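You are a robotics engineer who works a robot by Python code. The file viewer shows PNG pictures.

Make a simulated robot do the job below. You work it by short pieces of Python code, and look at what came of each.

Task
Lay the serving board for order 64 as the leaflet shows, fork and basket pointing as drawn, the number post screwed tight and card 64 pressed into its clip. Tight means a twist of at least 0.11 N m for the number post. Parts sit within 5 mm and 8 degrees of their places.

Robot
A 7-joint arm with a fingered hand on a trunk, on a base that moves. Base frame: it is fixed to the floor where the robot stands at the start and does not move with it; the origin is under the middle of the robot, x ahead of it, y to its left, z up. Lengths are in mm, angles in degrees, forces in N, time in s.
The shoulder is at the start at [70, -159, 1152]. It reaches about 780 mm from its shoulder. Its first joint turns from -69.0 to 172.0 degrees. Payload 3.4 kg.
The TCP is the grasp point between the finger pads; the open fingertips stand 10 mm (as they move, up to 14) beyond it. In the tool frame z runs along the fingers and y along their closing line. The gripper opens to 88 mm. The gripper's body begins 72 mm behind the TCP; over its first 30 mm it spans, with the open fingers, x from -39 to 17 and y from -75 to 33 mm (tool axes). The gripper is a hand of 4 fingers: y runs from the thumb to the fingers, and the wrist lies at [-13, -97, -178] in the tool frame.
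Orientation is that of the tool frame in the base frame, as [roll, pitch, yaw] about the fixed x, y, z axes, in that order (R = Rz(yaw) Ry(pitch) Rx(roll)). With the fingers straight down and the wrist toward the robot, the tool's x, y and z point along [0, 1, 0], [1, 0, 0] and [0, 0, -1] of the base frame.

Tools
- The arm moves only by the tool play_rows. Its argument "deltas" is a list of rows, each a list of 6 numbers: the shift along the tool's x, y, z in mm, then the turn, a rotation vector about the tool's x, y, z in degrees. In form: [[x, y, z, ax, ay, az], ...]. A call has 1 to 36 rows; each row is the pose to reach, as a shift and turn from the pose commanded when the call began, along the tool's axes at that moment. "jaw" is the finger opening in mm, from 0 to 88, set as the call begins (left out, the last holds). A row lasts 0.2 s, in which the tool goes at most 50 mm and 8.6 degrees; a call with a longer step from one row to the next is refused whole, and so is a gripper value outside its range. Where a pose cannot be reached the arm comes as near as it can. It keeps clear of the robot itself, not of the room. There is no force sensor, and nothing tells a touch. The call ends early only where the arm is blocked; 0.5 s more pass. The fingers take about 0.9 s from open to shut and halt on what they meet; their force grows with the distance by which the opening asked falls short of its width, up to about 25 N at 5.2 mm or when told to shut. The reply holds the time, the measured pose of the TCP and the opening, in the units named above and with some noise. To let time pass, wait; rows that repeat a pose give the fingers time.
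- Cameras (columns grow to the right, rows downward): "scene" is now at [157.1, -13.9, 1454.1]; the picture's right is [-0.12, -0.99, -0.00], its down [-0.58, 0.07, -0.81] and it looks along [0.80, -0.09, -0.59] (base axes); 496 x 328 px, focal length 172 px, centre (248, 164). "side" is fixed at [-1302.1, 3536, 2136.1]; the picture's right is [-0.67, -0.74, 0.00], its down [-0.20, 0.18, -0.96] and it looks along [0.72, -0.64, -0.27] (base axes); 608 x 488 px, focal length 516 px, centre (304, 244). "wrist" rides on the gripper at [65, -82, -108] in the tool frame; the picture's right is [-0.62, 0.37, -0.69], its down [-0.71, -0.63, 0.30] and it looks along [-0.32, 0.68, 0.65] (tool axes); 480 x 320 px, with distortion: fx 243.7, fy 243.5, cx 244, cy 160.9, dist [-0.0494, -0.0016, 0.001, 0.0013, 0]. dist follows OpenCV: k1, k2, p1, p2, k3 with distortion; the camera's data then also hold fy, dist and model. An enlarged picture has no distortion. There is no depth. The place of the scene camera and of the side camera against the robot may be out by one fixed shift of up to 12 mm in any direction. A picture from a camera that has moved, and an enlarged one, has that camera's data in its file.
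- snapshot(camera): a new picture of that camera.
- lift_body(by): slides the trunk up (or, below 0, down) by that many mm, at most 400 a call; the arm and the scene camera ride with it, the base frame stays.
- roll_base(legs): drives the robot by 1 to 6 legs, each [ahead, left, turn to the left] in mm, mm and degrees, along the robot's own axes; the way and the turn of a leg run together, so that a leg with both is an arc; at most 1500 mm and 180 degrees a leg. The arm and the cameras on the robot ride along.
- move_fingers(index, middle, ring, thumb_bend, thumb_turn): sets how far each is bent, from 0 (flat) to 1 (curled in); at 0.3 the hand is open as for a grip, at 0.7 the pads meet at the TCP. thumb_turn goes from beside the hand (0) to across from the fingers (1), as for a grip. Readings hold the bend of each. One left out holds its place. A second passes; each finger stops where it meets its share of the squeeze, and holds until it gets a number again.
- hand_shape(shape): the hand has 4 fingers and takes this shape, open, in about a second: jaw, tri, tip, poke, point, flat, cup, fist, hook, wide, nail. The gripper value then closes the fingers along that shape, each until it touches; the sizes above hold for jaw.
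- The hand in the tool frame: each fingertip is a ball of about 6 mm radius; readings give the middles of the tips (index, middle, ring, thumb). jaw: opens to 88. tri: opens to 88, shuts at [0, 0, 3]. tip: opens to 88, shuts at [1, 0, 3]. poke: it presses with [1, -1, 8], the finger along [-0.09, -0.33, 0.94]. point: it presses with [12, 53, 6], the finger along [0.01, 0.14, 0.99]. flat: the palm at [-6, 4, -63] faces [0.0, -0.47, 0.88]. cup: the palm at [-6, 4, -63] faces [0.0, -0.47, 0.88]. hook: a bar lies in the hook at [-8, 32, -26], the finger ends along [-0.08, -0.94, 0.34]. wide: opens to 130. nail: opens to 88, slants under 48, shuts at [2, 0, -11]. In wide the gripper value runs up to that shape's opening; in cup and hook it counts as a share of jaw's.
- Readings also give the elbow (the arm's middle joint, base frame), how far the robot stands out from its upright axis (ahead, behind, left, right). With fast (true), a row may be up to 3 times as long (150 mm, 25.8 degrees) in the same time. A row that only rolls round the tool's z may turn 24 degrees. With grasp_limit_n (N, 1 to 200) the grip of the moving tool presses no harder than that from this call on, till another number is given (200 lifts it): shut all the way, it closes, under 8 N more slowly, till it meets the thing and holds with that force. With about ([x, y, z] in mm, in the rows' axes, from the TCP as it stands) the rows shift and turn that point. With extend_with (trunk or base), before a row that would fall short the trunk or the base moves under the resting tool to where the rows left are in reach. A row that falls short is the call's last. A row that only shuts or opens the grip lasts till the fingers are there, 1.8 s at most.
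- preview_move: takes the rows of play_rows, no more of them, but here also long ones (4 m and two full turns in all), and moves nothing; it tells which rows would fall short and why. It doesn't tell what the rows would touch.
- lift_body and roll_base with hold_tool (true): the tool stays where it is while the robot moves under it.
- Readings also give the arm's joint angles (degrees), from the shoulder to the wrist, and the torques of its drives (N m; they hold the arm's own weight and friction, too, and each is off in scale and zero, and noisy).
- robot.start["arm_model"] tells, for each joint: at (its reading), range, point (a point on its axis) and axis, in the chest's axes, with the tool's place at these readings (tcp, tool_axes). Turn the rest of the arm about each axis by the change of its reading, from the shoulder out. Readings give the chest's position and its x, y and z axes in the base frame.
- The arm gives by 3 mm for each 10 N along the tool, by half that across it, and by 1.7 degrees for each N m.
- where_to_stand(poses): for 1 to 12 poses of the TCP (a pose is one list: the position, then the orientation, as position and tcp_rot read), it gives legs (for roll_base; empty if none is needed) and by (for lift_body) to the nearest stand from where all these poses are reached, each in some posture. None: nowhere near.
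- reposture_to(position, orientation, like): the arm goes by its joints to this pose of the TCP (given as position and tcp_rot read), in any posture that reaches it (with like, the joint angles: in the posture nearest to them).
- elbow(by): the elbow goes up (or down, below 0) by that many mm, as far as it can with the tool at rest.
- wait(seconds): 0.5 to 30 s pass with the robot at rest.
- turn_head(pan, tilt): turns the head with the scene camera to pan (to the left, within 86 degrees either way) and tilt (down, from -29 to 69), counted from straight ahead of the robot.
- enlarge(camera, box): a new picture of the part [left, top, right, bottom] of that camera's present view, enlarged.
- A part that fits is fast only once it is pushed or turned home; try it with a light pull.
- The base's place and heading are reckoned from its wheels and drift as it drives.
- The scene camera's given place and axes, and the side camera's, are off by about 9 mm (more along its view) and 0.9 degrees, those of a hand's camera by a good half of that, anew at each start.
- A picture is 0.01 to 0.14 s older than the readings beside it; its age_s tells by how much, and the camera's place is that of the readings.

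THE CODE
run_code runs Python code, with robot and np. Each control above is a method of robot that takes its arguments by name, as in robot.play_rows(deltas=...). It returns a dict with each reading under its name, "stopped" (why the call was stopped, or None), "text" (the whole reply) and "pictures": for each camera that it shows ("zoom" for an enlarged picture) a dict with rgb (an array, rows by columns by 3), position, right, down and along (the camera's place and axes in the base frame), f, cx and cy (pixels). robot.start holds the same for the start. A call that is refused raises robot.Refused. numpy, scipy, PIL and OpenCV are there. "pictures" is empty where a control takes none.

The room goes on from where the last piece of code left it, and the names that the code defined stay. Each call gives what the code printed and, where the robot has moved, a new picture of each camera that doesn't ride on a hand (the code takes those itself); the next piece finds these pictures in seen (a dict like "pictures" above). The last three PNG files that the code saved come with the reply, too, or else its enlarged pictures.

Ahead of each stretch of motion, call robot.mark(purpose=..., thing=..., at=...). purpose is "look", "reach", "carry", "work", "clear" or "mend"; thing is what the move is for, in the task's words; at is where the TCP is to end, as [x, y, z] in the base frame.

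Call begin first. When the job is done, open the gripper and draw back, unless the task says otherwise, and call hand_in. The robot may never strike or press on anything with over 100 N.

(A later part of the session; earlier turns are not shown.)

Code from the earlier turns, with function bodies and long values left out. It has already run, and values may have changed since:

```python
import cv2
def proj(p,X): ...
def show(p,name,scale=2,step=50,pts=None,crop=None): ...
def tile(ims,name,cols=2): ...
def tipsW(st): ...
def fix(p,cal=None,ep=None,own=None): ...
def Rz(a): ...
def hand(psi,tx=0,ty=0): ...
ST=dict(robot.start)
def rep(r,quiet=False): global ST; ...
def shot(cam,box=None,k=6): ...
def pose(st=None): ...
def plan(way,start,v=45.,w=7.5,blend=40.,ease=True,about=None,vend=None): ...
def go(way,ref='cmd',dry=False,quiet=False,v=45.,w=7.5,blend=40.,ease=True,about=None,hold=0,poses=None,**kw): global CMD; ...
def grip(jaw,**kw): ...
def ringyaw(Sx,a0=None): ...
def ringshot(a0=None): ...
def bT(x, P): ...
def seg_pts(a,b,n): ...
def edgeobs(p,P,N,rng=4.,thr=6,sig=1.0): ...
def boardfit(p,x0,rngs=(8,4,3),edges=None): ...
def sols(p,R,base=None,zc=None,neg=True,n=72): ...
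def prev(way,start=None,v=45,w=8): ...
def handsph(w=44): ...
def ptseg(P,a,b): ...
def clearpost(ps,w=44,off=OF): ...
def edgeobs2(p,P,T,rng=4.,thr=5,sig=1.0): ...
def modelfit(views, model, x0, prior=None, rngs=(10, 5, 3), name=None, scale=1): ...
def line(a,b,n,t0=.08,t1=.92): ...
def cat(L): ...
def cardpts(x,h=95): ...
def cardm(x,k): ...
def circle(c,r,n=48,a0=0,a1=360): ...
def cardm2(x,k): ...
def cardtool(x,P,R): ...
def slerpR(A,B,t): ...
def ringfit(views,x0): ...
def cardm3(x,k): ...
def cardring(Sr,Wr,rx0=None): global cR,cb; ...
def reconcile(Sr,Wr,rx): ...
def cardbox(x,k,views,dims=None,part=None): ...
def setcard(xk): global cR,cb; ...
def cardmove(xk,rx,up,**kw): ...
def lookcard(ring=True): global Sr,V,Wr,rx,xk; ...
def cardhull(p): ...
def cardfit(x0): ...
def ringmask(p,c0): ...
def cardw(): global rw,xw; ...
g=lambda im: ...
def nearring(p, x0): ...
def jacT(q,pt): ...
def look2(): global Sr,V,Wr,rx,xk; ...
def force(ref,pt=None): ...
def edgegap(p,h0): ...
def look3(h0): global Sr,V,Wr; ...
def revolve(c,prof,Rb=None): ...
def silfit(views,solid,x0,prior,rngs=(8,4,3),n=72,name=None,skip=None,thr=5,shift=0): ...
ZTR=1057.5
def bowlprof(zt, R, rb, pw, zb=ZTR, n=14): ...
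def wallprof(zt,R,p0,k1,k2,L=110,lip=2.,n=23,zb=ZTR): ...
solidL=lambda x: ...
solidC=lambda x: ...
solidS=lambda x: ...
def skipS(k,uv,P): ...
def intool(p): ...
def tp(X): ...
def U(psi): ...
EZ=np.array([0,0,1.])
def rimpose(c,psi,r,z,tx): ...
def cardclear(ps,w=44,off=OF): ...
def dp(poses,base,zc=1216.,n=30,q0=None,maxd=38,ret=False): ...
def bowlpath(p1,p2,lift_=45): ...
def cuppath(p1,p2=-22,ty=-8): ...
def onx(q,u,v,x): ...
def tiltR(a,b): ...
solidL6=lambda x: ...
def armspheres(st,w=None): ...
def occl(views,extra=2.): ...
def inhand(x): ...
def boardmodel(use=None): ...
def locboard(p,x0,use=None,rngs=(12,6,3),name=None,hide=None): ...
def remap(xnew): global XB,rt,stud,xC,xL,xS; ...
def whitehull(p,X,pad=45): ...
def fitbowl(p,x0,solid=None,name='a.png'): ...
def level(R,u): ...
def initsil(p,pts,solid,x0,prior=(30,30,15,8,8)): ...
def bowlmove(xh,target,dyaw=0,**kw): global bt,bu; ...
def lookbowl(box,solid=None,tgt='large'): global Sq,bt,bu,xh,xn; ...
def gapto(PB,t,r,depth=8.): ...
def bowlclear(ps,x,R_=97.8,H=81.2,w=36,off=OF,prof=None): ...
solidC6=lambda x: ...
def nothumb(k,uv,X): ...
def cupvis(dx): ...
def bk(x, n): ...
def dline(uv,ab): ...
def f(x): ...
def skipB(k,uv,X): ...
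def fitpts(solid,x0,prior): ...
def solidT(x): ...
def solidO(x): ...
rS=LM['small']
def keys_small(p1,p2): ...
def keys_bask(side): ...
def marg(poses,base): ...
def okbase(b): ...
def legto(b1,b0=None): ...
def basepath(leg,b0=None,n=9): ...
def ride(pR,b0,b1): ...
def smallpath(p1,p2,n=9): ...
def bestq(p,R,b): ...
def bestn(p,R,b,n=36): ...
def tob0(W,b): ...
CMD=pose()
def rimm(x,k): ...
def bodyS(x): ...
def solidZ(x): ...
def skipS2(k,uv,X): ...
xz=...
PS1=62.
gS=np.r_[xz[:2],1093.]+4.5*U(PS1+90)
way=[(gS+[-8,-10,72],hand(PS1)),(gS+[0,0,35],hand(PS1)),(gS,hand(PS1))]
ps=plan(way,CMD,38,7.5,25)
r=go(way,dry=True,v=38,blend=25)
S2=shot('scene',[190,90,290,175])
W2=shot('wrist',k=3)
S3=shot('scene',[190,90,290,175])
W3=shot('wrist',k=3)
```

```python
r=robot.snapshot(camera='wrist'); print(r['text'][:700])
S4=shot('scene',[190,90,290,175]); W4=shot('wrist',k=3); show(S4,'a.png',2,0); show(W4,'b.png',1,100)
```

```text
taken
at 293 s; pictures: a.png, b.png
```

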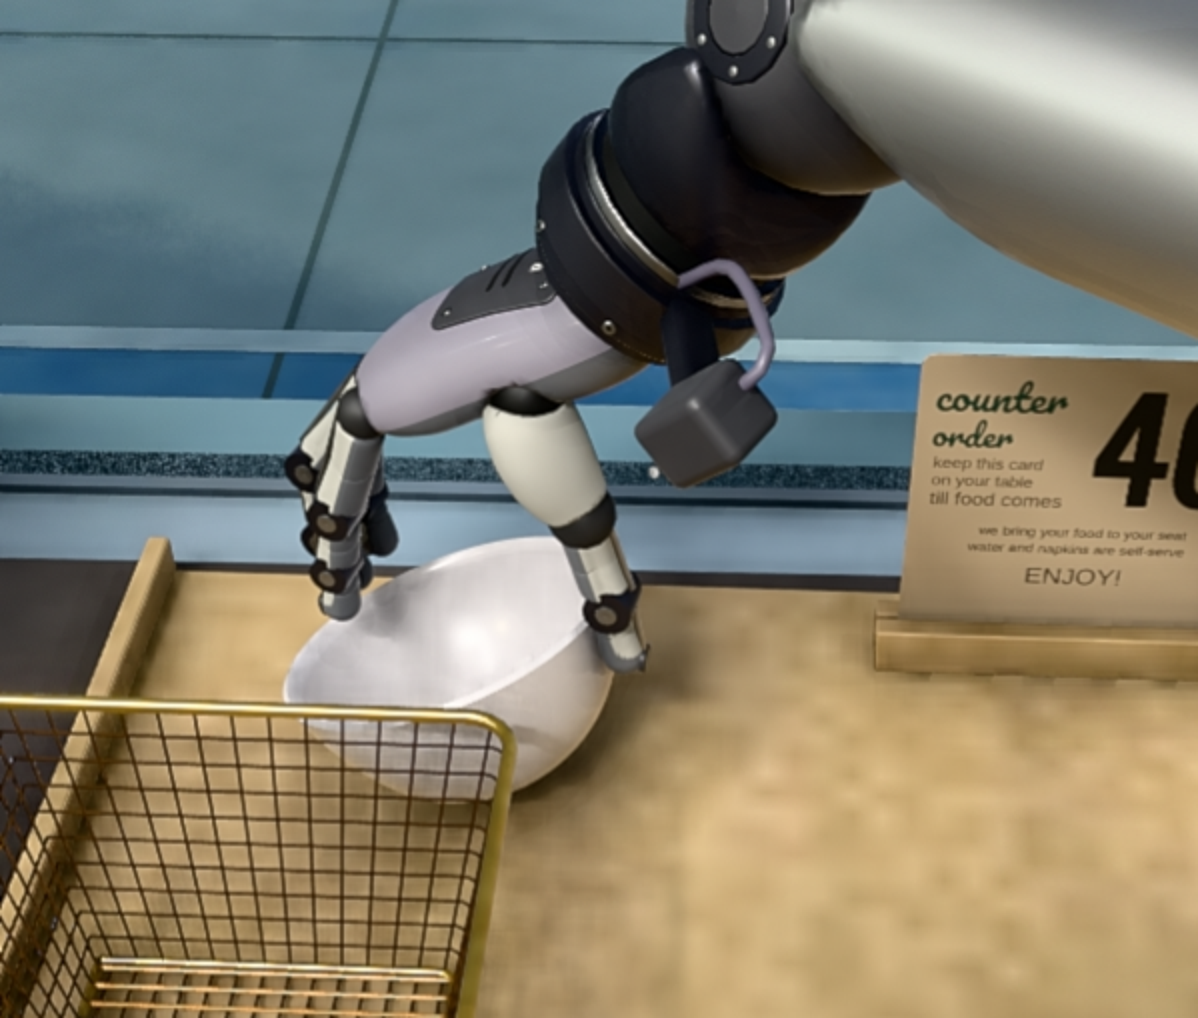

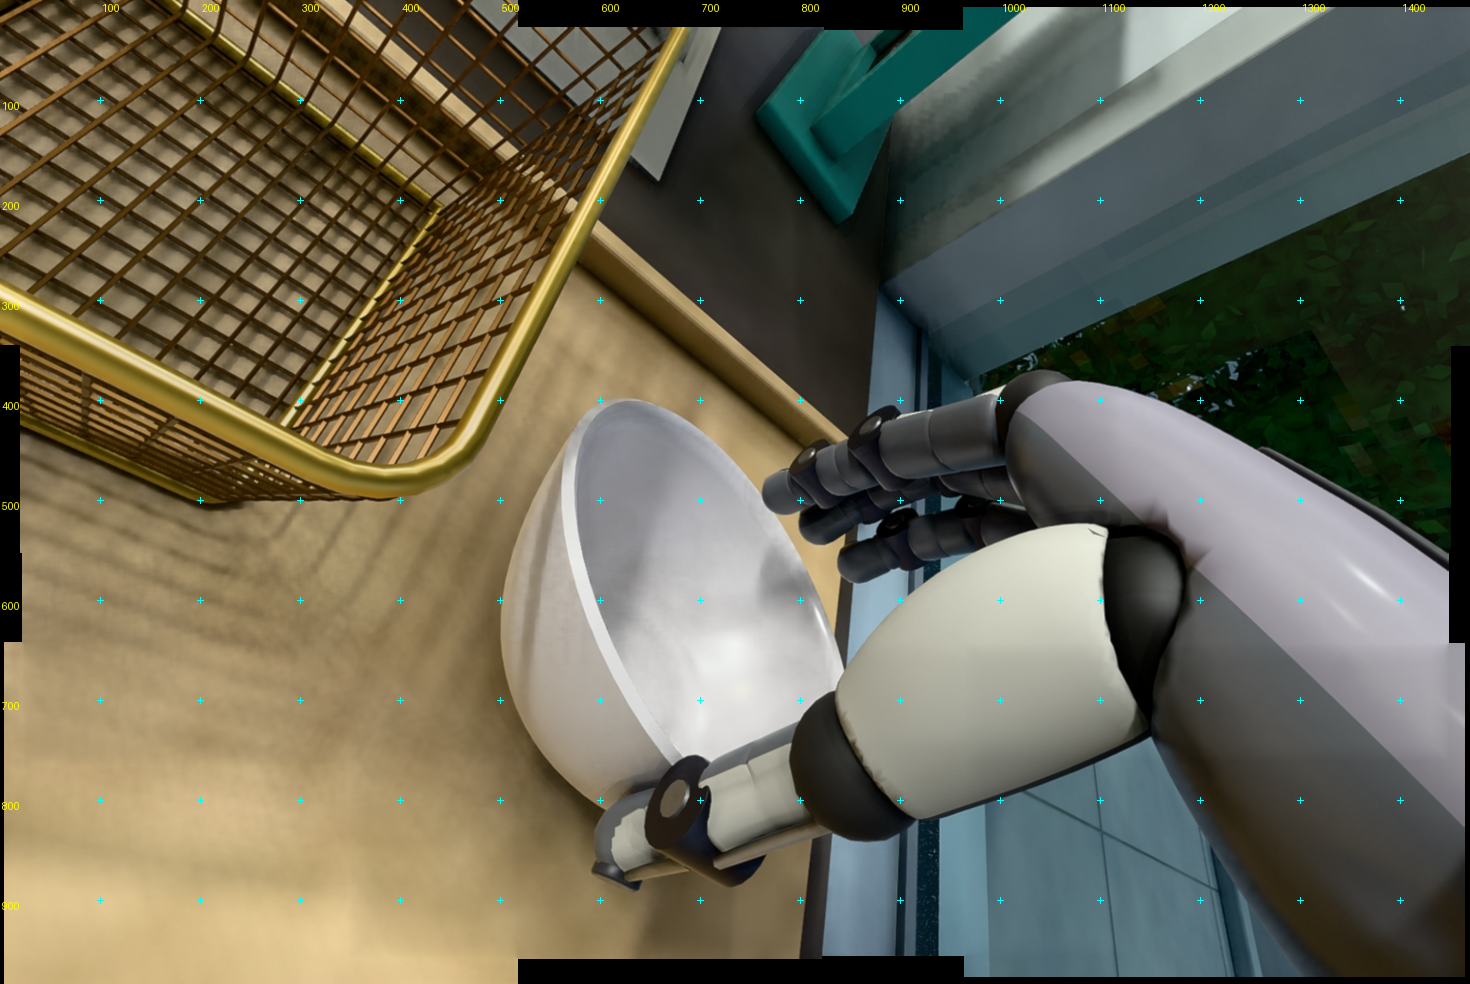

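```python
def nearpinch(c,psi,r,z,tx):
    R=hand(psi,tx); return np.r_[c[:2],z]-r*U(psi)-3*R[:,2],R
pz,Rp=nearpinch(xz,62,47.5,1094,-35); print(pz)
pre=(pz-Rp[:,2]*22+[0,0,32],Rp); print(pre[0])
ps=[(CMD[0]+[0,0,-2],CMD[1]),(CMD[0]+[0,0,-4],CMD[1]),(CMD[0]+[0,0,-4],CMD[1])]
ps+=plan([(CMD[0]+[-4,-8,26],hand(62,-4)),(pre[0]+[0,0,12],pre[1])],ps[-1],25,7.5,15)
for p,R in ps: print(p.round(),(p+R@[0,-68,-9]).round(),(p+R@[65,-82,-108]).round())
go(None,poses=ps,dry=True)
# the whole job with this pinch
pl=nearpinch(rS,-103,47.5,1099.3,-35)
Wp=[(pz,Rp),(pz+[0,0,75],Rp),(np.array([850,0,1185.]),hand(25,-35)),(np.array([730,-200,1185.]),hand(-35,-35)),(pl[0]+[20,30,60],hand(-95,-35)),(pl[0]+[0,0,35],pl[1]),pl]
Bn=ST['robot x, y, heading']; print(dp(plan(Wp[1:],Wp[0],45,8,20,False),Bn,n=48))
for p,R in Wp: m,q,e=bestq(p,R,Bn); print(round(m),q.round(),e.round(),(p+R@[-13,-97,-178]).round())
prev([pre]+Wp);
```

```text
[ 951.13  151.33 1096.46]
[ 945.21  140.19 1146.48]
[ 971.  195. 1117.] [ 939.  135. 1126.] [ 875.  153. 1225.]
[ 971.  195. 1115.] [ 939.  135. 1124.] [ 875.  153. 1223.]
[ 971.  195. 1115.] [ 939.  135. 1124.] [ 875.  153. 1223.]
[ 970.  192. 1125.] [ 938.  132. 1132.] [ 873.  148. 1231.]
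[ 966.  185. 1143.] [ 934.  125. 1145.] [ 866.  135. 1243.]
[ 962.  175. 1148.] [ 930.  115. 1143.] [ 856.  116. 1238.]
[ 957.  165. 1151.] [ 925.  105. 1138.] [ 847.   96. 1227.]
[ 952.  154. 1154.] [ 921.   97. 1133.] [ 838.   78. 1216.]
[ 947.  144. 1157.] [ 918.   89. 1128.] [ 830.   62. 1204.]
[ 945.  140. 1158.] [ 917.   86. 1127.] [ 827.   57. 1200.]
10 rows; every row is in reach
fingertips at the last pose, as now bent (base frame): [[958.0, 176.0, 1180.0], [971.0, 170.0, 1182.0], [982.0, 161.0, 1183.0], [928.0, 108.0, 1130.0]]
(1, 24)
58 [112.  61.  54.  86.   3. -31. -91.] [ 618. -132. 1260.] [ 877.  -15. 1187.]
58 [110.  64.  71.  86. -22. -36. -64.] [ 611. -138. 1259.] [ 877.  -15. 1262.]
18 [ 63. 110. 124. 126. -89. -19.  11.] [ 421. -204. 1264.] [ 691.  -89. 1275.]
1 [  66.  142.  116.  143. -144.  -48.   86.] [ 286. -149. 1311.] [ 574. -107. 1275.]
16 [  40.   19. -110.  128.  137.  -73.  -11.] [ 621.  -11. 1027.] [ 572. -193. 1252.]
23 [  48.   17. -104.  121.  129.  -59.   -8.] [ 642.   -2. 1047.] [ 578. -225. 1227.]
24 [ 49.  13. -99. 120. 130. -52.  -8.] [ 645.   19. 1044.] [ 578. -225. 1192.]
29 every row is in reach
fingertips at the last pose, as now bent (base frame): [[547.0, -443.0, 1124.0], [533.0, -441.0, 1126.0], [520.0, -435.0, 1127.0], [558.0, -370.0, 1075.0]]
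at 293 s; pictures: scene, side
```

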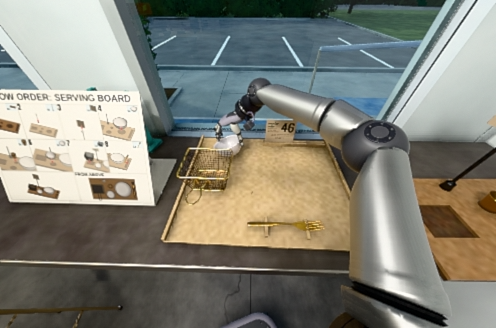

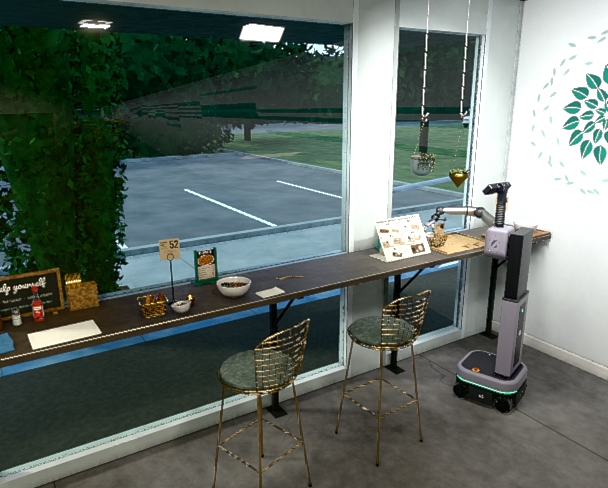

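```python
def besth(p,R,b,n=48,neg=True):
    s=[(m,q,e) for m,q,e,J in sols(p,R,b,1216,n=n,neg=neg) if q[0]>40 and e[2]>1170 and q[2]>-10]
    return max(s,key=lambda a:a[0]) if s else (-1,np.zeros(7),np.zeros(3))
for b in [tuple(Bn),(257,2,-30),(300,100,-10)]:
    print(b)
    for a in range(-120,10,20):
        p,R=nearpinch(rS,a,47.5,1110,-33); m,q,e=besth(p,R,b); m2,q2,e2=besth(p,R,b,neg=False); print('  ',a,round(m),q.round(),e.round(),'|',round(m2),q2.round(),e2.round())
```

```text
(334.7, 216.6, 9.8)
   -120 16 [  44.  126.  109.  107. -133.  -99.  121.] [ 381. -181. 1326.] | 16 [ 44. 126. 109. 107.  47.  99. -59.] [ 381. -181. 1326.]
   -100 8 [  70.  139.   94.  122. -152.  -87.  105.] [ 289. -161. 1283.] | 9 [ 88. 138.  89. 122.  20.  92. -86.] [ 279. -164. 1223.]
   -80 -1 [0. 0. 0. 0. 0. 0. 0.] [0. 0. 0.] | -1 [0. 0. 0. 0. 0. 0. 0.] [0. 0. 0.]
   -60 -1 [0. 0. 0. 0. 0. 0. 0.] [0. 0. 0.] | -1 [0. 0. 0. 0. 0. 0. 0.] [0. 0. 0.]
   -40 -1 [0. 0. 0. 0. 0. 0. 0.] [0. 0. 0.] | -1 [0. 0. 0. 0. 0. 0. 0.] [0. 0. 0.]
   -20 4 [  42.  143.   63.   81.   58.  -59. -121.] [ 315. -137. 1363.] | 4 [  42.  143.   63.   81. -122.   59.   59.] [ 315. -137. 1363.]
   0 23 [  46.  122.   44.   44.   62.  -92. -114.] [ 365. -190. 1293.] | 23 [  46.  122.   44.   44. -118.   92.   66.] [ 365. -190. 1293.]
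(257, 2, -30)
   -120 18 [140.  -5.  20. 100. -69. -93. 145.] [ 429. -241. 1411.] | 18 [140.  -5.  20. 100. 111.  93. -35.] [ 429. -241. 1411.]
   -100 22 [146.   7.  27. 121. -91. -90. 150.] [ 382. -279. 1432.] | 23 [146.   7.  27. 121.  89.  90. -30.] [ 382. -279. 1432.]
   -80 5 [ 149.   25.   28.  139. -116.  -92.  147.] [ 320. -338. 1426.] | 5 [149.  25.  28. 139.  64.  92. -33.] [ 320. -338. 1426.]
   -60 -1 [0. 0. 0. 0. 0. 0. 0.] [0. 0. 0.] | -1 [0. 0. 0. 0. 0. 0. 0.] [0. 0. 0.]
   -40 -1 [0. 0. 0. 0. 0. 0. 0.] [0. 0. 0.] | -1 [0. 0. 0. 0. 0. 0. 0.] [0. 0. 0.]
   -20 0 [  65.  116.  108.  144. -150.  -21.   68.] [  34. -356. 1265.] | 0 [ 51. 118. 119. 144.  14.  18. -92.] [  43. -354. 1298.]
   0 17 [ 42. 118. 123. 127.  12. -15. -97.] [  56. -362. 1310.] | 17 [ 42. 118. 123. 127.  12. -15. -97.] [  56. -362. 1310.]
(300, 100, -10)
   -120 15 [155.  30.  -9. 116. -93. -91. 147.] [ 442. -229. 1423.] | 15 [155.  30.  -9. 116.  87.  91. -33.] [ 442. -229. 1423.]
   -100 -1 [0. 0. 0. 0. 0. 0. 0.] [0. 0. 0.] | -1 [0. 0. 0. 0. 0. 0. 0.] [0. 0. 0.]
   -80 -1 [0. 0. 0. 0. 0. 0. 0.] [0. 0. 0.] | -1 [0. 0. 0. 0. 0. 0. 0.] [0. 0. 0.]
   -60 -1 [0. 0. 0. 0. 0. 0. 0.] [0. 0. 0.] | -1 [0. 0. 0. 0. 0. 0. 0.] [0. 0. 0.]
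   -40 -1 [0. 0. 0. 0. 0. 0. 0.] [0. 0. 0.] | -1 [0. 0. 0. 0. 0. 0. 0.] [0. 0. 0.]
   -20 -1 [0. 0. 0. 0. 0. 0. 0.] [0. 0. 0.] | -1 [0. 0. 0. 0. 0. 0. 0.] [0. 0. 0.]
   0 10 [ 82. 137.  90. 103. -16. -45. -80.] [ 123. -243. 1244.] | 10 [ 82. 137.  90. 103. -16. -45. -80.] [ 123. -243. 1244.]
at 293 s; pictures: none, as the robot has not moved
```

```python
robot.mark(purpose='mend',thing='small bowl',at=[958,172,1168])
ps=[(CMD[0]+[0,0,-2],CMD[1]),(CMD[0]+[0,0,-4],CMD[1]),(CMD[0]+[-1,-2,-3],CMD[1])]
ps+=plan([(CMD[0]+[-3,-6,26],hand(62,0)),(np.array([958,172,1168.]),hand(45,4))],ps[-1],25,7.5,15)
go(None,poses=ps,jaw=124)
rep(robot.hand_shape(shape='tri'))
S5=shot('scene',[190,90,290,175]); W5=shot('wrist',k=3); show(S5,'a.png',2,0,pts=cv2.convexHull(proj(fix(S5),solidZ(xz)).astype(np.float32))[:,0]); show(W5,'b.png',1,100,pts=cv2.convexHull(proj(fix(W5),solidZ(xz)).astype(np.float32))[:,0])
```

```text
{'time': 295.2, 'position': [957.9, 170.8, 1168.0], 'tcp_rot': [-176.0, 0.2, 135.0], 'width': 124.3, 'bend': [0.16, 0.18, 0.15, 0.0, 1.0], 'fingertips': [[5.1, 67.2, -10.6], [-8.9, 68.3, -9.3], [-22.5, 68.2, -11.5], [1.2, -67.9, -9.9]], 'joint angles': [126.0, 37.5, 55.2, 72.0, -54.2, -56.5, -11.7], 'joint torques': [9.71, -2.63, 5.32, -1.79, 0.1, 0.36, 0.0], 'elbow': [651.5, -44.0, 1340.1], 'chest position': [335.2, 214.3, 1217.1], 'robot x, y, heading': [334.7, 216.6, 9.8]}
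meas-cmd [-0.1 -1.2 -0. ] [-0.14 -0.14 -0.  ]
{'time': 296.1, 'position': [957.9, 171.0, 1167.9], 'tcp_rot': [-176.0, 0.2, 135.0], 'width': 87.5, 'bend': [0.3, 0.29, 0.92, 0.29, 0.97], 'fingertips': [[6.4, 48.6, 3.0], [-8.7, 51.0, 3.2], [-20.2, -5.0, -43.3], [1.1, -51.5, 1.2]], 'joint angles': [126.0, 37.5, 55.2, 72.0, -54.1, -56.5, -11.7], 'joint torques': [9.41, -3.26, 5.4, -2.05, 0.1, 0.3, -0.02], 'elbow': [651.5, -44.0, 1340.1], 'chest position': [335.3, 214.4, 1217.1], 'robot x, y, heading': [334.7, 216.6, 9.8]}
at 296 s; pictures: scene, side, a.png, b.png
```

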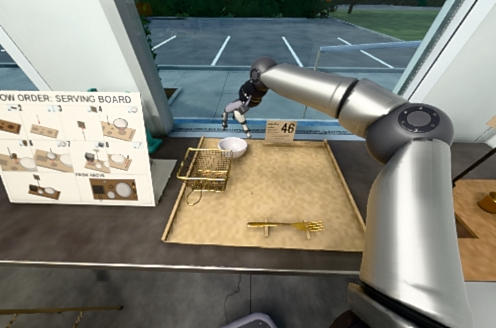

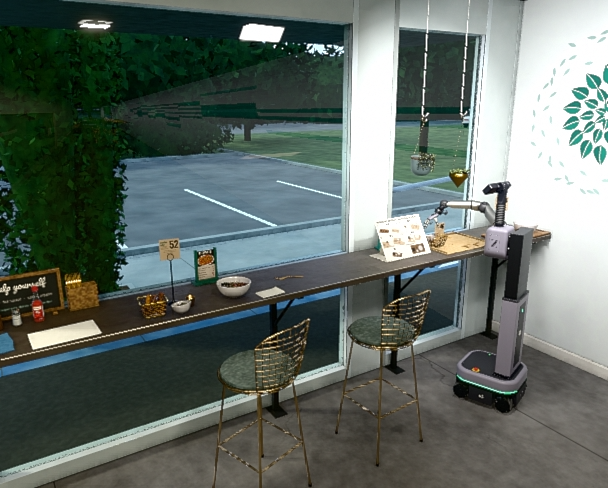

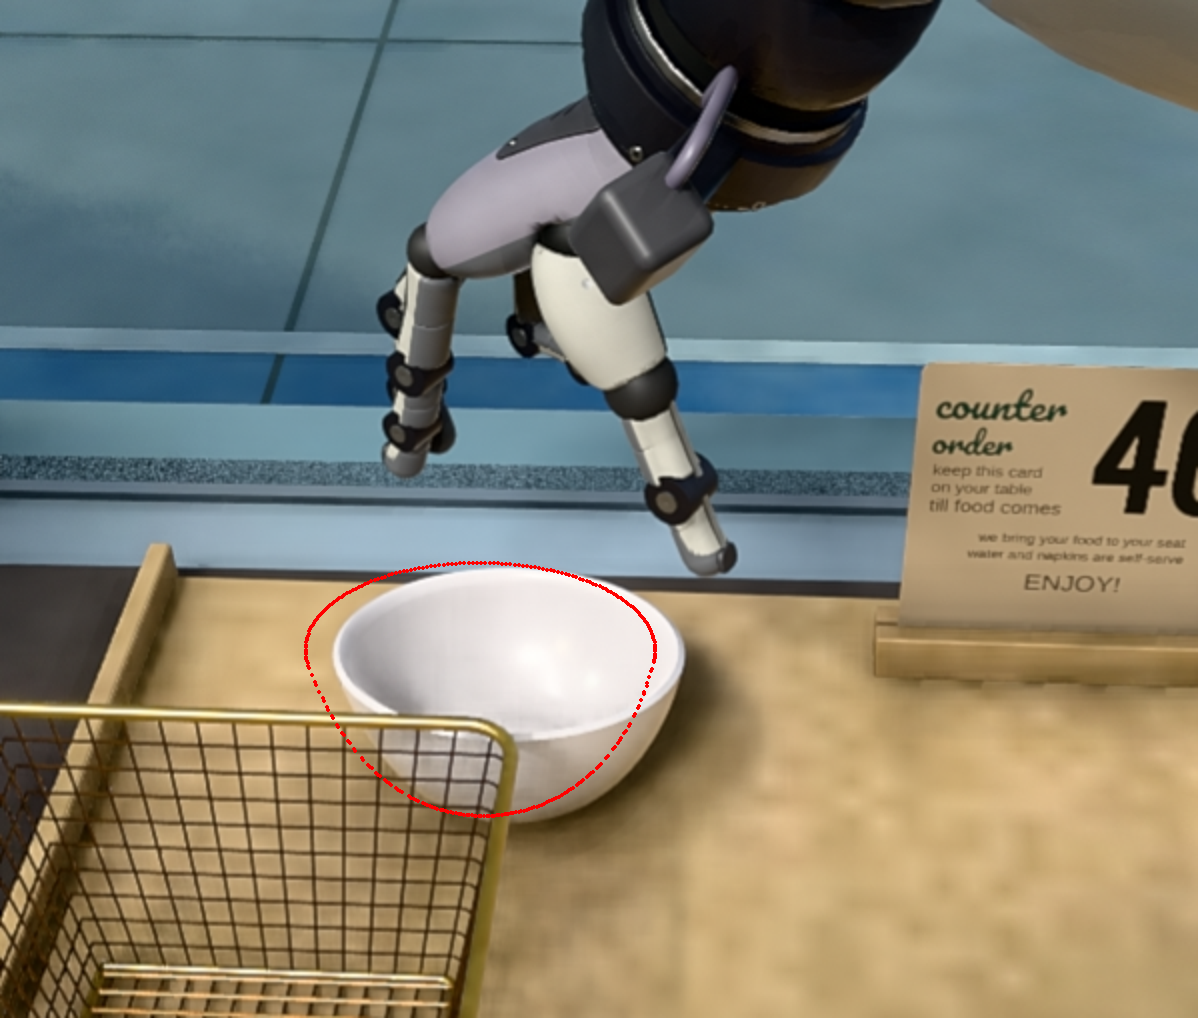

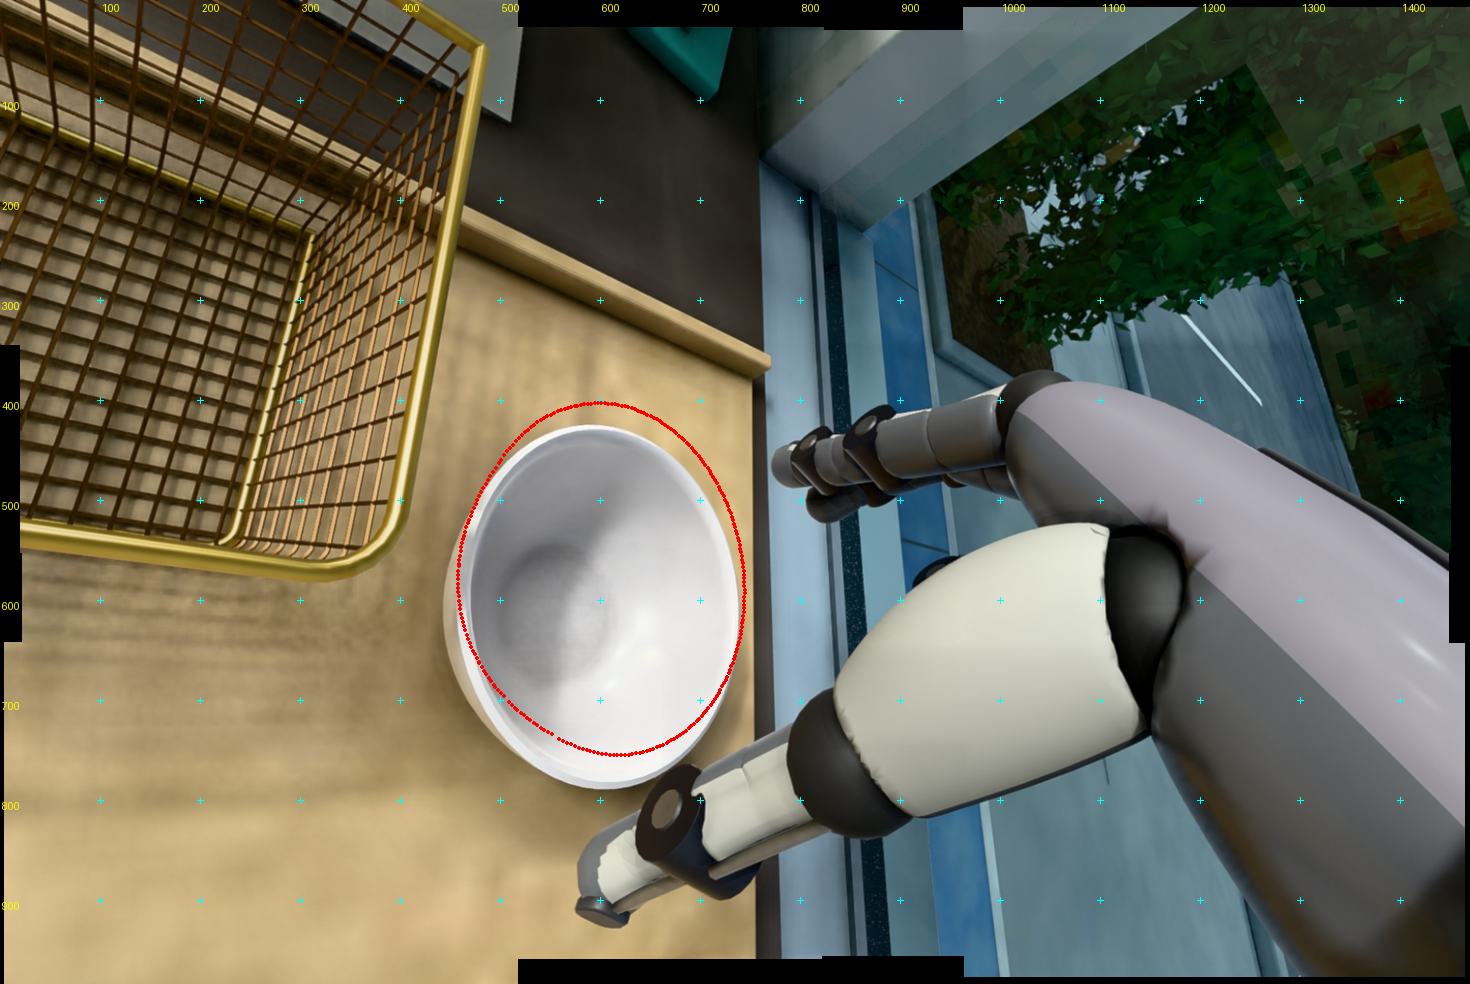

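```python
def skipS2(k,uv,X): return (k==0 and uv[0]<265 and 352<uv[1]<372)
x0=xz+np.r_[-2.5,-8.5,np.zeros(8)]
xz2=silfit([S5,W5],solidZ,x0,[10,10,1,.5,2,5,5,.02,20,1],rngs=(9,5,3),skip=skipS2,name='a.png',thr=3)
PS=-120.; TX=34.
zr=ZTR+xz2[2]-xz2[7]*50*np.cos(np.radians(PS-xz2[8])); print('rim z',zr)
pz,Rp=rimpose(xz2,PS,46.6,zr-14.5,TX); print(pz)
wd=np.cos(np.radians(17))*EZ+np.sin(np.radians(17))*U(PS)
def twirl(P0,P1,a0,a1,t0,t1,n,ctrl=None):
    out=[]
    for t in np.linspace(0,1,n+1)[1:]:
        P=P0+(P1-P0)*t if ctrl is None else (1-t)**2*P0+2*t*(1-t)*np.array(ctrl)+t*t*P1
        out.append((P,hand(a0+(a1-a0)*t,t0+(t1-t0)*min(1,t*1.6))))
    return out
Wa=twirl(CMD[0],pz+wd*48,45,PS,4,TX,6)+[(pz,Rp)]
PP=PS+(171.2-xz2[8]); print('place psi',PP)
pl=rimpose(rS,PP,46.6,zr-14.5+5.2,TX)
Wc=[(pz+[0,0,62],Rp)]+twirl(pz+[0,0,62],pl[0]+[0,0,60],PS,PP,TX,TX,8,ctrl=[830,-170,1170])+[pl]
psa=plan(Wa,CMD,40,8,20); psc=plan(Wc,(pz,Rp),45,8,20)
print(len(psa),len(psc),dp(psa+psc,Bn,n=48,q0=ST['joint angles']))
for (q,e),(p,R) in list(zip(dp(psa+psc,Bn,n=48,q0=ST['joint angles'],ret=True),psa+psc))[::4]: print(p.round(),q.round(),e.round())
prev(Wa+Wc); print(cardclear(psc,10,np.zeros(3)))
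```

```text
fit [969.35 187.2   51.34  51.14  10.96  14.49  38.94   0.2  -20.52  -1.  ] 
 sd [0.22 0.05 0.33 0.09 0.74 3.42 4.27 0.   0.84 0.55] n [70, 71] med 0.25
rim z 1110.5001490702246
[ 945.21  145.39 1098.49]
place psi 71.71546513165251
24 28 (13, 52)
[ 958.  171. 1168.] [120.  40.  66.  72. -65. -62.  -4.] [ 660.  -50. 1323.]
[ 954.  164. 1163.] [125.  33.  58.  70. -70. -69.  29.] [ 661.  -22. 1345.]
[ 950.  157. 1159.] [130.  21.  37.  61. -51. -73.  49.] [ 660.   27. 1372.]
[ 947.  150. 1155.] [131.  16.  25.  55. -35. -79.  70.] [ 661.   48. 1375.]
[ 943.  143. 1150.] [134.  14.  16.  60. -25. -78.  97.] [ 652.   49. 1388.]
[ 939.  135. 1146.] [135.  22.  28.  66. -38. -80. 136.] [ 649.   17. 1384.]
[ 945.  145. 1119.] [135.  13.  15.  67. -23. -73. 139.] [ 651.   55. 1390.]
[ 913.   66. 1163.] [145.   5. -14.  74.   1. -72.  91.] [ 614.   76. 1430.]
[ 863.  -33. 1165.] [146.   2. -37.  81.  18. -69.  35.] [ 607.   77. 1435.]
[ 805. -128. 1166.] [145.   6. -53.  82.  26. -69. -15.] [ 610.   52. 1432.]
[ 738. -219. 1166.] [143.  12. -66.  81.  33. -73. -64.] [ 612.   18. 1424.]
[ 661. -305. 1166.] [ 143.   21.  -79.   78.   37.  -77. -110.] [ 605.  -26. 1413.]
[ 576. -387. 1164.] [ 152.   34.  -89.   70.   30.  -80. -150.] [ 562.  -87. 1406.]
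36 every row is in reach
fingertips at the last pose, as now bent (base frame): [[560.0, -369.0, 1075.0], [574.0, -372.0, 1073.0], [580.0, -395.0, 1143.0], [540.0, -448.0, 1132.0]]
[528, 519, 494, 466, 438, 409, 381, 354, 327, 301, 275, 251, 226, 203, 181, 160, 140, 122, 105, 89, 73, 57, 42, 35, 36, 46, 47, 47]
at 296 s; pictures: scene, side, a.png
```

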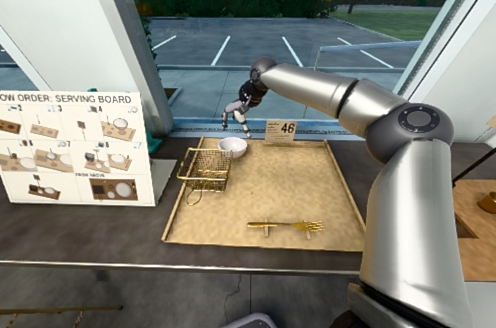

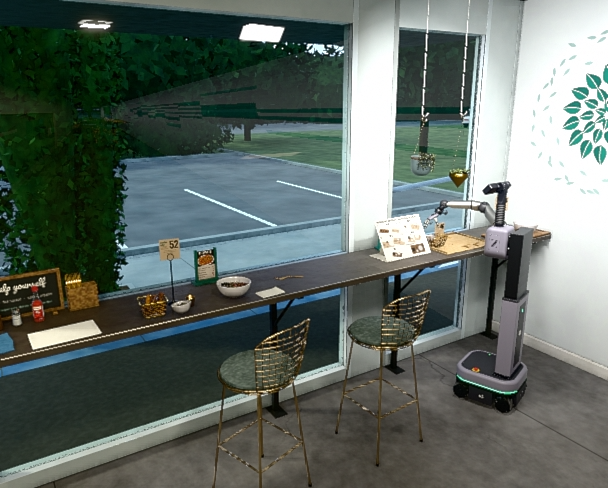

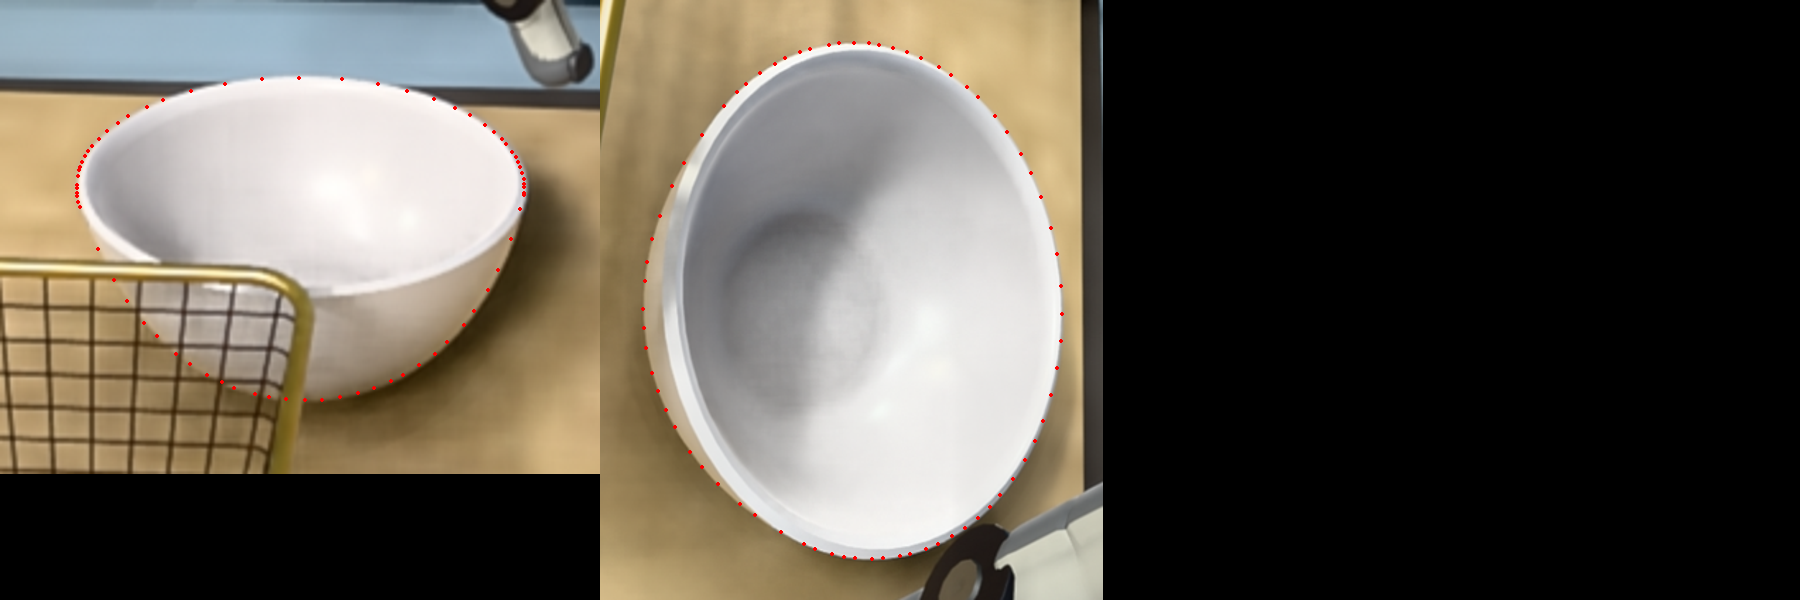

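```python
def boxd(P,c,yaw,half): return np.linalg.norm(np.maximum(np.abs((P-c)@Rz(yaw))-half,0),axis=1)
OBS={'c46':([991,14,1115],-101,[53,2,58]),'bask':([854.5,269,1098],-11.4,[62,72,43]),'c64':([715.3,-429,1317.5],-84.5,[.6,52.5,56.7]),'post':([714,-430,1180],0,[5,5,110]),'cup':([639.5,-484,1090],0,[24,24,25]),'tray':([800,100,1040],-11,[300,300,17.5])}
def clr(ps,w=20,held=None,obs=None):
    S=handsph(w); out={}
    for n in obs or OBS:
        c,yw,h=OBS[n]; a=[];b=[]
        for p,R in ps:
            a.append((boxd(S[:,:3]@R.T+p,c,yw,h)-S[:,3]).min())
            if held is not None: b.append(boxd(held@R.T+p,c,yw,h).min())
        out[n]=(round(min(a)),int(np.argmin(a)))+((round(min(b)),int(np.argmin(b))) if b else ())
    return out
pz,Rp=rimpose(xz2,PS,46.6,1095.3,TX)
Wa=twirl(CMD[0],pz+wd*52+[-4,3,0],45,PS,4,TX,6,ctrl=[905,150,1200])+[(pz+wd*25,Rp),(pz,Rp)]
psa=plan(Wa,CMD,40,8,15); print(len(psa),clr(psa,34))
heldS=(solidZ(xz2)-pz)@Rp
Wc=[(pz+[6,-12,45],Rp)]+twirl(pz+[6,-12,45],pl[0]+[0,0,60],PS,PP,TX,TX,8,ctrl=[780,-190,1185])+[pl]
psc=plan(Wc,(pz,Rp),45,8,20); print(len(psc),clr(psc,8,heldS))
go(None,poses=psa,dry=True)
```

```text
24 {'c46': (43, 14), 'bask': (41, 16), 'c64': (496, 0), 'post': (515, 0), 'cup': (583, 21), 'tray': (18, 23)}
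28 {'c46': (58, 1, 38, 3), 'bask': (52, 0, 16, 2), 'c64': (36, 23, 86, 22), 'post': (70, 22, 83, 21), 'cup': (70, 26, 27, 27), 'tray': (44, 0, 23, 0)}
24 rows; every row is in reach
fingertips at the last pose, as now bent (base frame): [[931.0, 108.0, 1068.0], [917.0, 114.0, 1067.0], [917.0, 139.0, 1136.0], [967.0, 182.0, 1125.0]]
at 296 s; pictures: scene, side
```

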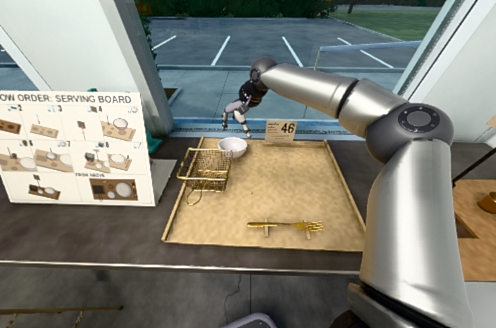

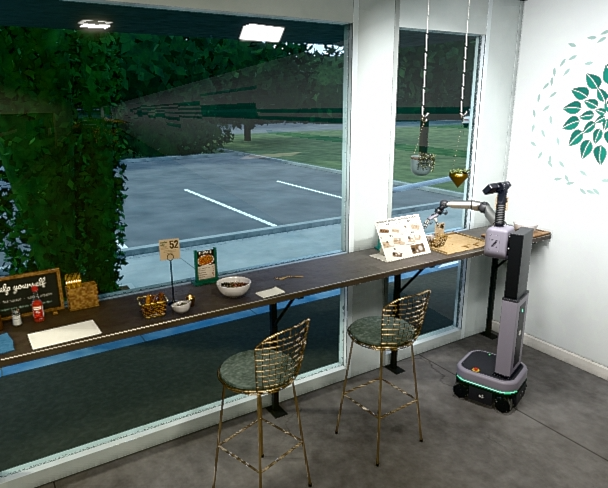

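```python
psa=plan(Wa[:-2],CMD,40,8,15); psa+=plan([(pz,Rp)],psa[-1],17,8,10); print(len(psa))
robot.mark(purpose='reach',thing='small bowl',at=[float(v) for v in pz]); go(None,poses=psa,jaw=34)
S6=shot('scene',[190,90,290,175]); W6=shot('wrist',k=3); show(S6,'a.png',2,0); show(W6,'b.png',1,100,pts=cv2.convexHull(proj(fix(W6),solidZ(xz2)).astype(np.float32))[:,0])
T_=tipsW(ST) if False else np.array(ST['fingertips'])@pose()[1].T+pose()[0]; print([(np.linalg.norm(t[:2]-xz2[:2]).round(1),(t[2]-ZTR).round(1)) for t in T_])
```

```text
28
{'time': 302.2, 'position': [946.9, 145.8, 1096.3], 'tcp_rot': [-146.1, 0.1, -29.8], 'width': 34.2, 'bend': [0.55, 0.55, 0.95, 0.54, 1.0], 'fingertips': [[6.9, 23.7, 2.7], [-6.9, 22.4, 3.1], [-21.4, -5.9, -45.8], [0.4, -22.6, 2.8]], 'joint angles': [131.8, 16.3, 20.7, 68.0, -29.8, -72.3, 143.0], 'joint torques': [9.52, -2.37, 2.67, -3.56, -0.05, 0.08, -0.02], 'elbow': [659.0, 41.2, 1376.1], 'chest position': [334.4, 214.4, 1216.4], 'robot x, y, heading': [334.7, 216.6, 9.8]}
meas-cmd [ 1.69  0.41 -1.49] [-0.04  0.14  0.2 ]
[(np.float64(65.7), np.float64(23.3)), (np.float64(64.2), np.float64(23.7)), (np.float64(70.7), np.float64(80.1)), (np.float64(26.8), np.float64(49.1))]
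at 302 s; pictures: scene, side, a.png, b.png
```

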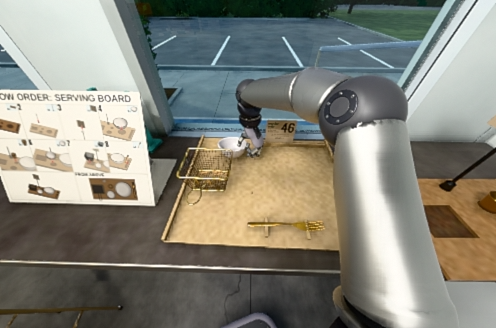

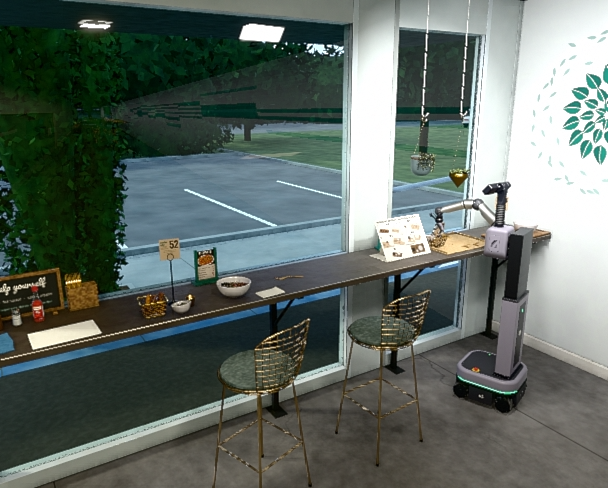

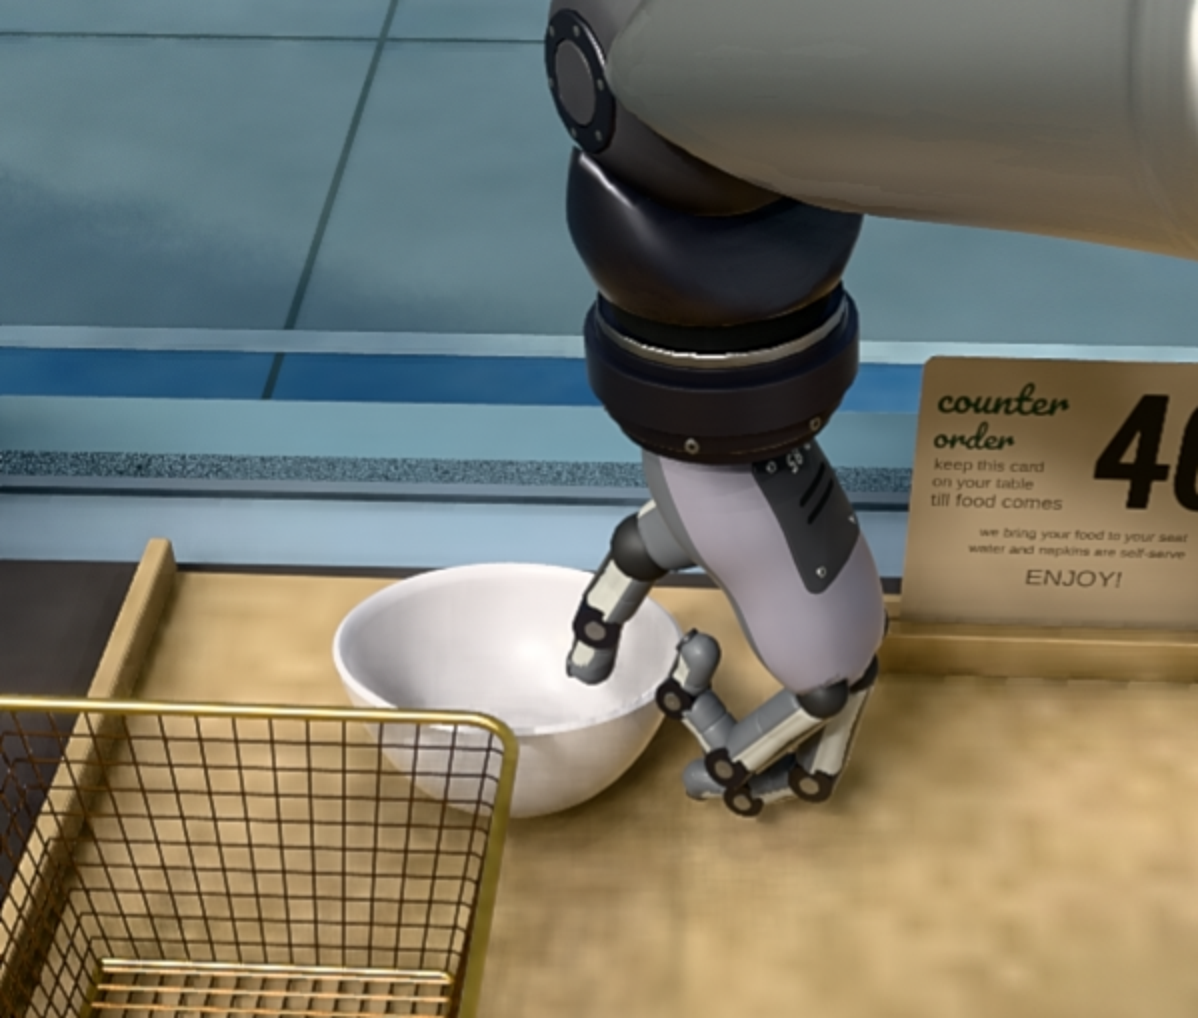

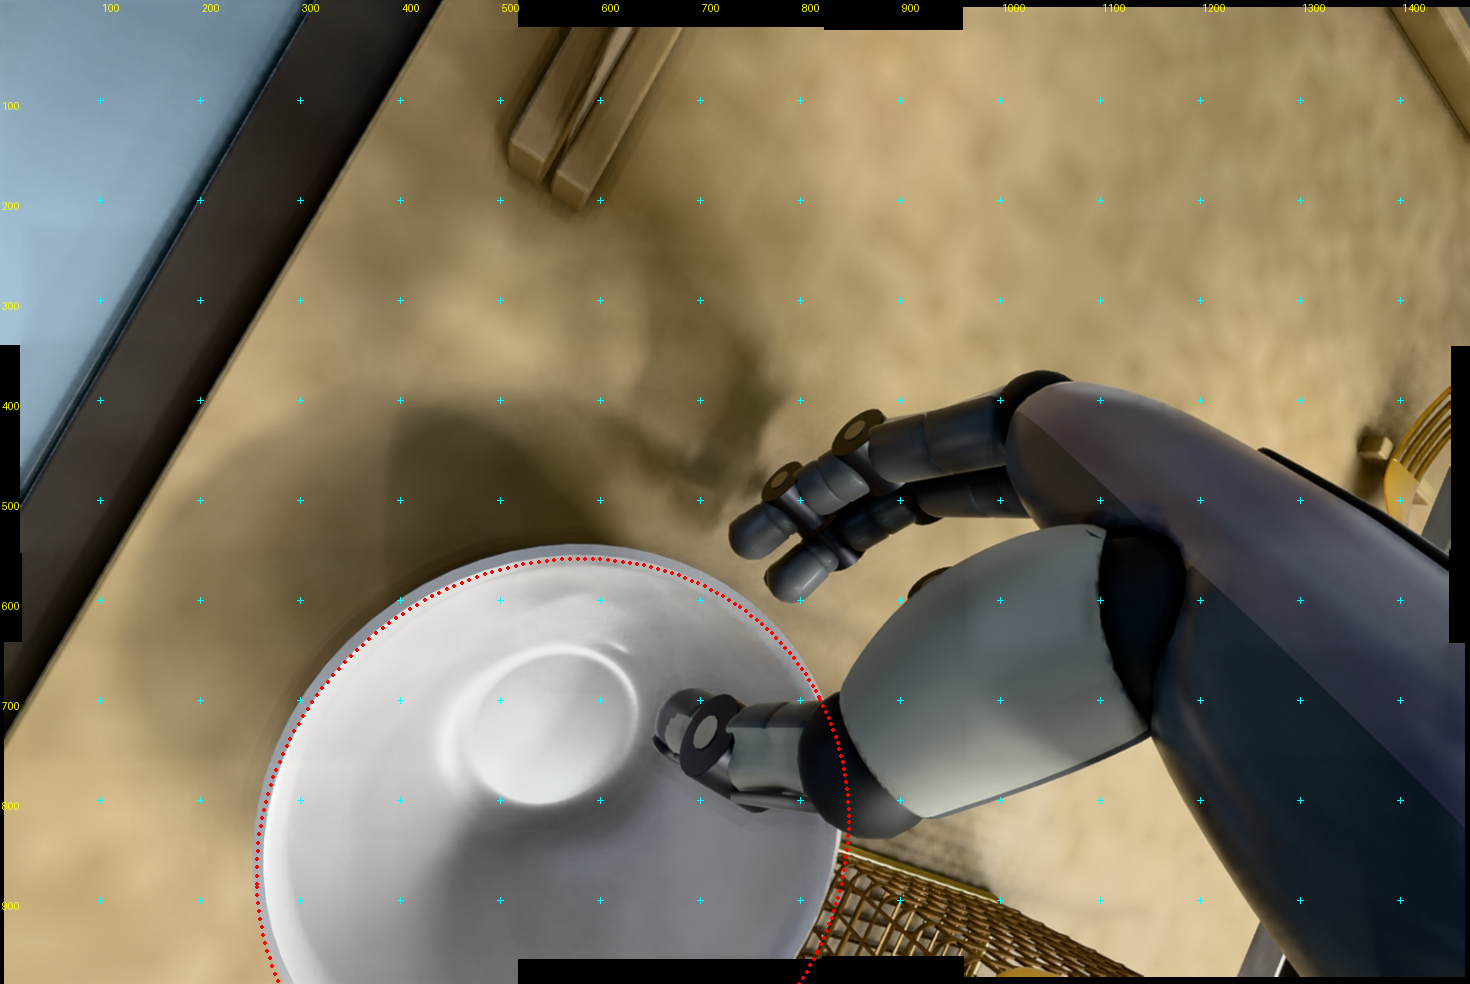

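```python
grip(0,grasp_limit_n=9)
S7=shot('scene',[190,90,290,175]); W7=shot('wrist',k=3); show(S7,'a.png',2,0,pts=cv2.convexHull(proj(fix(S7),solidZ(xz2)).astype(np.float32))[:,0]); tile([show(W6,None,.65,0),show(W7,None,.65,0)],'b.png',2)
```

```text
{'time': 305.2, 'position': [946.7, 146.3, 1096.3], 'tcp_rot': [-146.3, 0.1, -29.8], 'width': 0.0, 'bend': [0.69, 0.71, 1.0, 0.67, 1.0], 'fingertips': [[7.7, 2.8, 2.9], [-7.5, 2.5, 2.1], [-20.9, -5.6, -53.3], [0.3, -9.3, 1.8]], 'joint angles': [131.8, 16.3, 20.7, 68.1, -29.8, -72.3, 143.0], 'joint torques': [10.61, -2.36, 2.93, -3.47, -0.02, 0.02, -0.03], 'elbow': [658.5, 39.2, 1378.3], 'chest position': [334.6, 214.5, 1216.4], 'robot x, y, heading': [334.7, 216.6, 9.8]}
meas-cmd [ 1.49  0.91 -1.49] [-0.21  0.24  0.2 ]
at 305 s; pictures: scene, side, a.png, b.png
```

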